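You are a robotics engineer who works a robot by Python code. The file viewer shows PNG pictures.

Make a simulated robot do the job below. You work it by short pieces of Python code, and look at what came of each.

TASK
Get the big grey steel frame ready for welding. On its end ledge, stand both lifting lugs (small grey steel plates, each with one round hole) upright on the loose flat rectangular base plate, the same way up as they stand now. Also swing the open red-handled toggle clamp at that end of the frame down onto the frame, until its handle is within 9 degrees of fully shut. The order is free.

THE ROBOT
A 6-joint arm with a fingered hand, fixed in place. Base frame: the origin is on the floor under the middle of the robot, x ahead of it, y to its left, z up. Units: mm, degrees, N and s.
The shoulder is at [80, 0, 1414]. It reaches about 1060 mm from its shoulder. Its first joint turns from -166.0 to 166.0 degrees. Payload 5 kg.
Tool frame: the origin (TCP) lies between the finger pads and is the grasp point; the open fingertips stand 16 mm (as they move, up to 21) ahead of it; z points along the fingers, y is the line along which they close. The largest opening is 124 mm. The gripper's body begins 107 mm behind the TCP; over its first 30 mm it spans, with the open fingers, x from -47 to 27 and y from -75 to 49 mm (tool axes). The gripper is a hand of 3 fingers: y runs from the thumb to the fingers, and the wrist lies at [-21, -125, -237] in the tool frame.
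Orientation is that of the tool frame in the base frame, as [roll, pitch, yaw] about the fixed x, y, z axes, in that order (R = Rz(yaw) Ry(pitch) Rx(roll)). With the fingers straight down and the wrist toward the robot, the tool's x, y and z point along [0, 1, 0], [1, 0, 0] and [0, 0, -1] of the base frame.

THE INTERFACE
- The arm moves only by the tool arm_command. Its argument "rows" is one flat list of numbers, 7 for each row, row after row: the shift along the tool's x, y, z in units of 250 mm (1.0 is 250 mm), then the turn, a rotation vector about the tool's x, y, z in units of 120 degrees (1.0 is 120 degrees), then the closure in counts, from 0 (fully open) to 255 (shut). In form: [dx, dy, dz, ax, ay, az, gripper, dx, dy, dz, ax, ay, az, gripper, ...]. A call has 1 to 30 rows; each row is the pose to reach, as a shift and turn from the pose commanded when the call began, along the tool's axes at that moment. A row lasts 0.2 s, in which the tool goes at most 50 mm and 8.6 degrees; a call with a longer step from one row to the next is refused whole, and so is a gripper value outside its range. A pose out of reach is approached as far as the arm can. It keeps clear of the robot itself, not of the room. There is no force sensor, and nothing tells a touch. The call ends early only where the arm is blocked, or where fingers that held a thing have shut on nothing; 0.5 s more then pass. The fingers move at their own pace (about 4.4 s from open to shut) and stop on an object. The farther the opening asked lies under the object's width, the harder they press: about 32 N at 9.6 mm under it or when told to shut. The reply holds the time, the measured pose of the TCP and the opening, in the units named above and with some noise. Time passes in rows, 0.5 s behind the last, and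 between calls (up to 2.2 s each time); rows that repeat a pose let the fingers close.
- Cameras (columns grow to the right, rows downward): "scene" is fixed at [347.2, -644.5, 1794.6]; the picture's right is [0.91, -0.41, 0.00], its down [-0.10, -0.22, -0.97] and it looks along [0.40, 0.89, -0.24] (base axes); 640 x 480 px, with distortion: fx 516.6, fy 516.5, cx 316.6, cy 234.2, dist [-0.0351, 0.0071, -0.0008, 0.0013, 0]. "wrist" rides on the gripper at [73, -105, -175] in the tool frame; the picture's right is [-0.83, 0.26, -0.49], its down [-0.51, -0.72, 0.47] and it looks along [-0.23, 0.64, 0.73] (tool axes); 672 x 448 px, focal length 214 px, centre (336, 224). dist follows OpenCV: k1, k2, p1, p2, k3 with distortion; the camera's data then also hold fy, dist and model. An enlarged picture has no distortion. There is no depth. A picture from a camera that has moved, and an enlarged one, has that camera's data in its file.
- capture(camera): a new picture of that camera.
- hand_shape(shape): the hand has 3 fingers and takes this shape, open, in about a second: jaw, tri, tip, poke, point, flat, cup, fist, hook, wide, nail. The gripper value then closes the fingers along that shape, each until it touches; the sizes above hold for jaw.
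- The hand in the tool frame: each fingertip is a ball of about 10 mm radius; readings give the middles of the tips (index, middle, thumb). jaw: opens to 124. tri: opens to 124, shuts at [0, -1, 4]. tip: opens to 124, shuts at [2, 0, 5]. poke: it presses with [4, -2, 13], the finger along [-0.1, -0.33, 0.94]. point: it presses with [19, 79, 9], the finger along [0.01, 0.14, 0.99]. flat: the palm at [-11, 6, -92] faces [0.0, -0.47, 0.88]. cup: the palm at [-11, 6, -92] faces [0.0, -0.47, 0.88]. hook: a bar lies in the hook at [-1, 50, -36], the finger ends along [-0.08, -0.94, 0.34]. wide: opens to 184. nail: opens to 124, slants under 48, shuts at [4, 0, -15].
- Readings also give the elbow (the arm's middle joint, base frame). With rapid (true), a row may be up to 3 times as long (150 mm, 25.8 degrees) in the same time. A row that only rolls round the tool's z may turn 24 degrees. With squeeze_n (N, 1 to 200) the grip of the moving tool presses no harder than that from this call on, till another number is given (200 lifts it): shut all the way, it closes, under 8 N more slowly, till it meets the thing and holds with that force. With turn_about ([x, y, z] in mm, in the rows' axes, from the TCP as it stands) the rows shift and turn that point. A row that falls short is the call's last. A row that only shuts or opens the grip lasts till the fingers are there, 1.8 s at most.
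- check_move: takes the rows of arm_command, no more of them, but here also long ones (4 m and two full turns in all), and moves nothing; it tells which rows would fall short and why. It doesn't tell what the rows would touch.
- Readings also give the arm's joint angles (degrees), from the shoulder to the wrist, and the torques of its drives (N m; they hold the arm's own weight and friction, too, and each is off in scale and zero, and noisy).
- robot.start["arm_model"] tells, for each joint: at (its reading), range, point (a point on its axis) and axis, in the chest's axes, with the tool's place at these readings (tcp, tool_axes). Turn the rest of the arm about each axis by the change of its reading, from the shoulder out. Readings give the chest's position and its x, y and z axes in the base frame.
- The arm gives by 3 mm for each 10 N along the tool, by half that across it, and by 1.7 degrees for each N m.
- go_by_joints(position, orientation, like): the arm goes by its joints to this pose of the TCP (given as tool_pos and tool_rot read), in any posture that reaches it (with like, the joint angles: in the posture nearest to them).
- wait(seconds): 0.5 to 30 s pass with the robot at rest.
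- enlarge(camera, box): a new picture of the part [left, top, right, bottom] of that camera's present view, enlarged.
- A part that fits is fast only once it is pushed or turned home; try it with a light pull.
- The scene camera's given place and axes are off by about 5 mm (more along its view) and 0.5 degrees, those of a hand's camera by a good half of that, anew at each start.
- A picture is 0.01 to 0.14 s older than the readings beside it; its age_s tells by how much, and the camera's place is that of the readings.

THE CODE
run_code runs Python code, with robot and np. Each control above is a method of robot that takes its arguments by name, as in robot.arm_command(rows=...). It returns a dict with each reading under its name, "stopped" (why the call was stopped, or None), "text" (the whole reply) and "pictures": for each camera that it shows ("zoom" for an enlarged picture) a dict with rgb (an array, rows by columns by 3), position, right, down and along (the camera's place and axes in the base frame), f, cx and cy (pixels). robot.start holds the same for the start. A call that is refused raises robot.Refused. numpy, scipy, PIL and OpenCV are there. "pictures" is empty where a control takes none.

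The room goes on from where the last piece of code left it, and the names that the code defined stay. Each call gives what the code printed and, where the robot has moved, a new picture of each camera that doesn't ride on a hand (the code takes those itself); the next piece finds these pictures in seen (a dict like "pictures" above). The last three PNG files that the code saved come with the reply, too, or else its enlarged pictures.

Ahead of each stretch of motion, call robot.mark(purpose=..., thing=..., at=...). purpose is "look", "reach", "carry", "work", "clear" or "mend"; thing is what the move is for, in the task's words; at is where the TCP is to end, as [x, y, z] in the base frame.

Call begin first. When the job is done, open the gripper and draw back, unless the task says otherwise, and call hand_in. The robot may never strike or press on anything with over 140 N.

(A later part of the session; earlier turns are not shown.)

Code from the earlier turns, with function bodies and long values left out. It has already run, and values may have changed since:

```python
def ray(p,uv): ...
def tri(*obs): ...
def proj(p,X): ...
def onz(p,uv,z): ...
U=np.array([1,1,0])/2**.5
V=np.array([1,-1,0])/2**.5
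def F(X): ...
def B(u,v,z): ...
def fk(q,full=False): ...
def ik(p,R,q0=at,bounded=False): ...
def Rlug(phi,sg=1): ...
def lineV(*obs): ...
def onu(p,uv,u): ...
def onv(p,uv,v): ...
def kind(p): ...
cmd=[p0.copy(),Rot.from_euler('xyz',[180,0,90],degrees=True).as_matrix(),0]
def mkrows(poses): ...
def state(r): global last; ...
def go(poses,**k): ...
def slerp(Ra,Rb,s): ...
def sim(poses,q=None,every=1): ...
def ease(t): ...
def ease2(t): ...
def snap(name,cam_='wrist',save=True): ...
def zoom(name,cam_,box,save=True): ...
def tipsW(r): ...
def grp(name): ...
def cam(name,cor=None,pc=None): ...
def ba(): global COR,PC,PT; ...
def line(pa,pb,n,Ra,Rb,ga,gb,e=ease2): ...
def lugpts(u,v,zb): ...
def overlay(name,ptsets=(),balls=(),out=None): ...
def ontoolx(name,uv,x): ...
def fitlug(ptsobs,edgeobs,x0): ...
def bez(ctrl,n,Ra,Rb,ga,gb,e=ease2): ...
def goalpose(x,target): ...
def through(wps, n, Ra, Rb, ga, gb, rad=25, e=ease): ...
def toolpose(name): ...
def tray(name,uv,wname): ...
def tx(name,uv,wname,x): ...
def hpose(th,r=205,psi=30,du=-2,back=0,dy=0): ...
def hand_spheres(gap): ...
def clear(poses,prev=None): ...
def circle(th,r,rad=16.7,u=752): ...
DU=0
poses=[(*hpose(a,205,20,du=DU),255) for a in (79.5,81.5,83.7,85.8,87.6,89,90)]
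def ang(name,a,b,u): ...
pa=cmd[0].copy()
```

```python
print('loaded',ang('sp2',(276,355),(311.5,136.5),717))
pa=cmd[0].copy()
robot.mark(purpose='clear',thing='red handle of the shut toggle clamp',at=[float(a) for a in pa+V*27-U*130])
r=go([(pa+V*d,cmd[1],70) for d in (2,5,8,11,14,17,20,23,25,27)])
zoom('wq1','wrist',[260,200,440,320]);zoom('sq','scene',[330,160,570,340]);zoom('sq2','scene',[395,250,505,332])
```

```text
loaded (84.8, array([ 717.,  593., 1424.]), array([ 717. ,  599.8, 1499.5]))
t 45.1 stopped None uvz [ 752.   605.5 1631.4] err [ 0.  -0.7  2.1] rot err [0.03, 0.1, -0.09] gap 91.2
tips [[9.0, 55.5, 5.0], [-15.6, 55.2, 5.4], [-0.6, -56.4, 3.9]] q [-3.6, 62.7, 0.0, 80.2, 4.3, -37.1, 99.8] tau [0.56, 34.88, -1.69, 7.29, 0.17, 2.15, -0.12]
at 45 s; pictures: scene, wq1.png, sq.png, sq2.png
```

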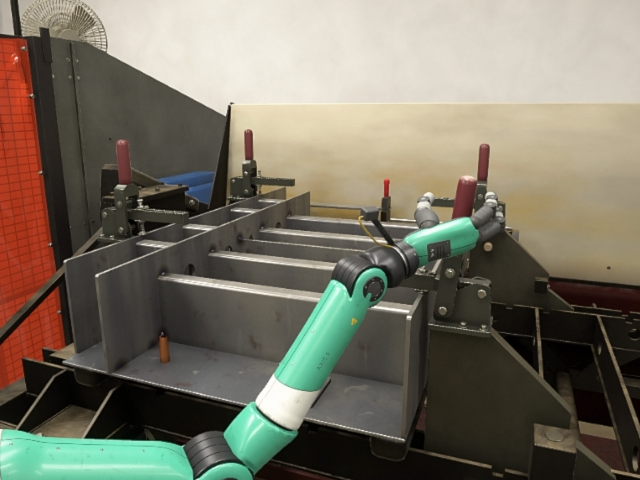

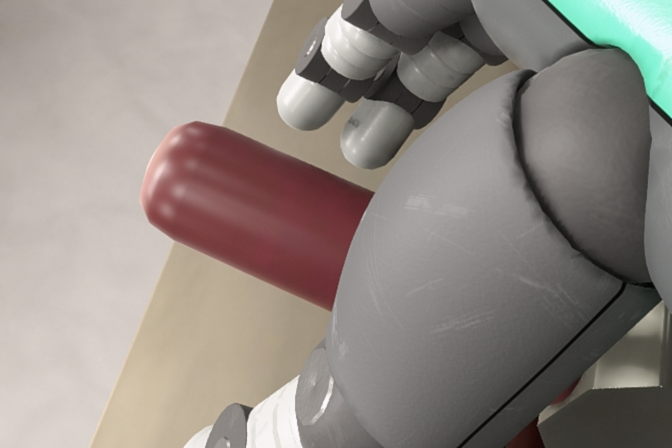

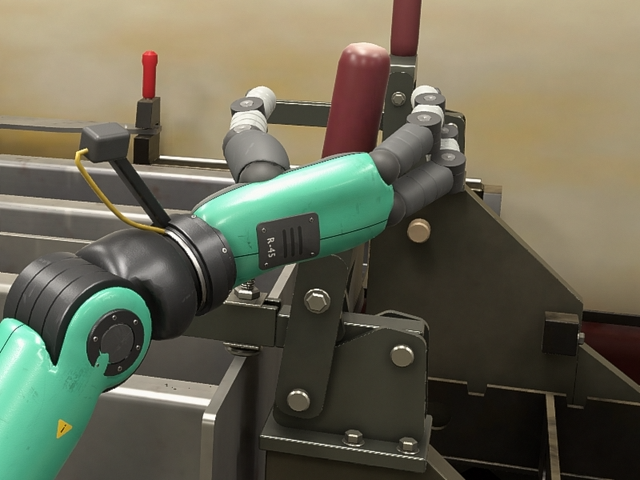

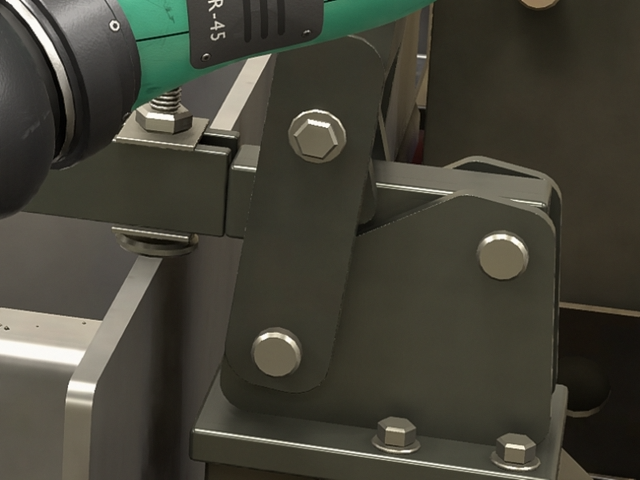

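```python
print('free',ang('sq2',(276,355),(316,137.5),717))
end=B(600,585,1640)
poses=bez([cmd[0],cmd[0]-U*70+V*5,end],8,cmd[1],cmd[1],70,0,e=ease)
sim(poses,every=3)
chk=robot.check_move(rows=mkrows(poses))['text'];print(chk);assert 'every row is in reach' in chk
robot.mark(purpose='clear',thing='shut toggle clamp',at=[float(a) for a in end])
r=go(poses)
zoom('sr','scene',[330,160,570,340]);zoom('sr2','scene',[395,250,505,332]);snap('wr')
```

```text
free (83.7, array([ 717.,  593., 1424.]), array([ 717. ,  601.2, 1499.4]))
0 [ 745.4  606.6 1629.3] step 6.7 0.0 [ -3.1  62.2   0.   81.4   5.1 -37.8  99.2] 0.0 elb [ 343.2  314.3 1255.6] wr [ 529.5  481.8 1528.1] 61
3 [ 674.9  602.8 1632.3] step 28.4 0.0 [  1.3  57.8   0.   93.7  10.2 -46.   97.3] 0.0 elb [ 313.7  325.8 1226.6] wr [ 459.  478. 1531.] 35
6 [ 606.3  587.  1639.2] step 17.5 0.0 [  5.5  54.6   0.  105.2  14.  -54.5  97.4] 0.0 elb [ 286.2  335.5 1206.2] wr [ 390.4  462.1 1537.9] 9
7 [ 600.  585. 1640.] step 6.7 0.0 [  5.9  54.4   0.  106.3  14.3 -55.3  97.5] 0.0 elb [ 283.7  336.4 1204.7] wr [ 384.1  460.2 1538.8] 0
every row is in reach
fingertips at the last pose, as now bent (base frame): [[878.0, -26.0, 1651.0], [884.0, -20.0, 1627.0], [801.0, 54.0, 1642.0]]
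t 47.2 stopped None uvz [ 599.   584.3 1639.6] err [-1.  -0.7 -0.4] rot err [0.14, 0.1, -0.08] gap 124.1
tips [[9.1, 71.8, 3.8], [-16.1, 70.7, 5.2], [0.8, -72.9, 2.4]] q [5.9, 54.3, 0.0, 106.6, 14.2, -55.5, 97.7] tau [0.76, 29.36, -1.97, 4.88, 0.31, 2.06, -0.12]
at 47 s; pictures: scene, sr.png, sr2.png, wr.png
```

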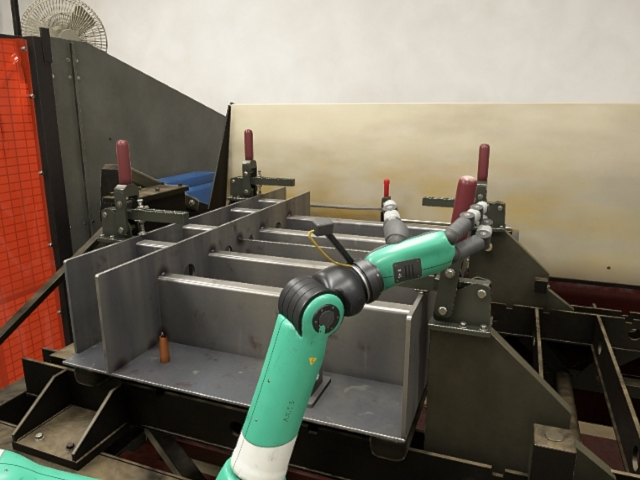

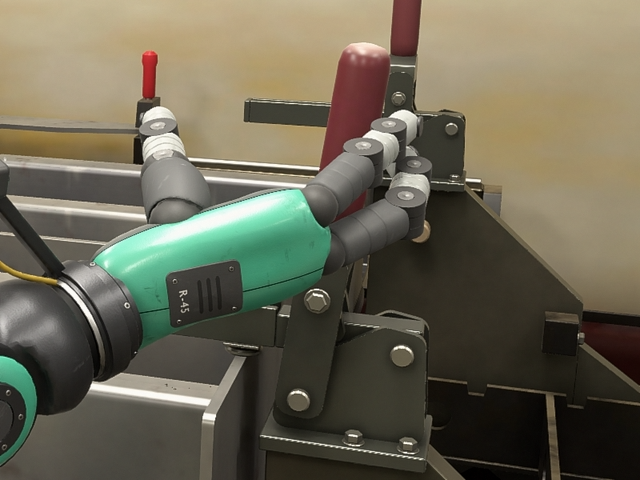

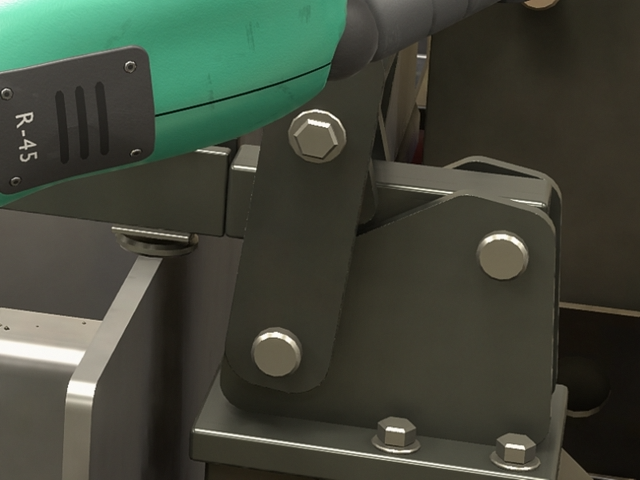

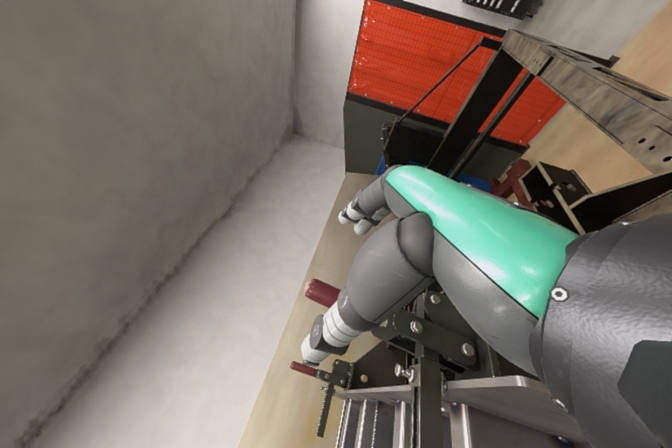

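```python
print('final',ang('sr2',(276,355),(316,137.5),717))
zoom('ss','scene',[260,345,350,413]);zoom('wr2','wrist',[380,280,530,400])
import cv2
a=robot.start['pictures']['scene']['rgb'];b=robot.capture(camera='scene')['pictures']['scene']['rgb']
for nm,(l,t,r_,bt) in dict(nozzle=(150,325,182,370),leftwall=(60,250,124,380),rightcorner=(360,400,424,464)).items():
    g=lambda im:cv2.cvtColor(im[t:bt,l:r_],cv2.COLOR_RGB2GRAY).astype(np.float32)
    print(nm,np.round(cv2.phaseCorrelate(g(a),g(b))[0],2).tolist())
print('wrist view',ang('wr',(468,350),(416,327),717))
```

```text
final (83.7, array([ 717.,  593., 1424.]), array([ 717. ,  601.2, 1499.4]))
nozzle [0.03, 0.43]
leftwall [0.06, 0.55]
rightcorner [-0.04, 0.05]
wrist view (84.7, array([ 717. ,  592.7, 1423.8]), array([ 717. ,  599.7, 1500.5]))
at 47 s; pictures: ss.png, wr2.png
```

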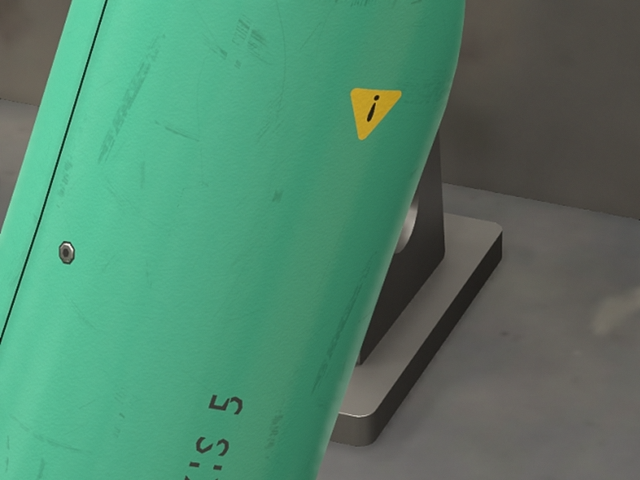

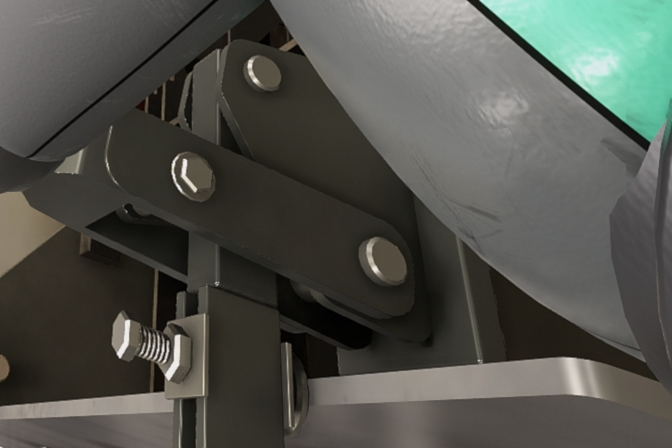

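Request:
hand_in()

```text
Handed in.
```

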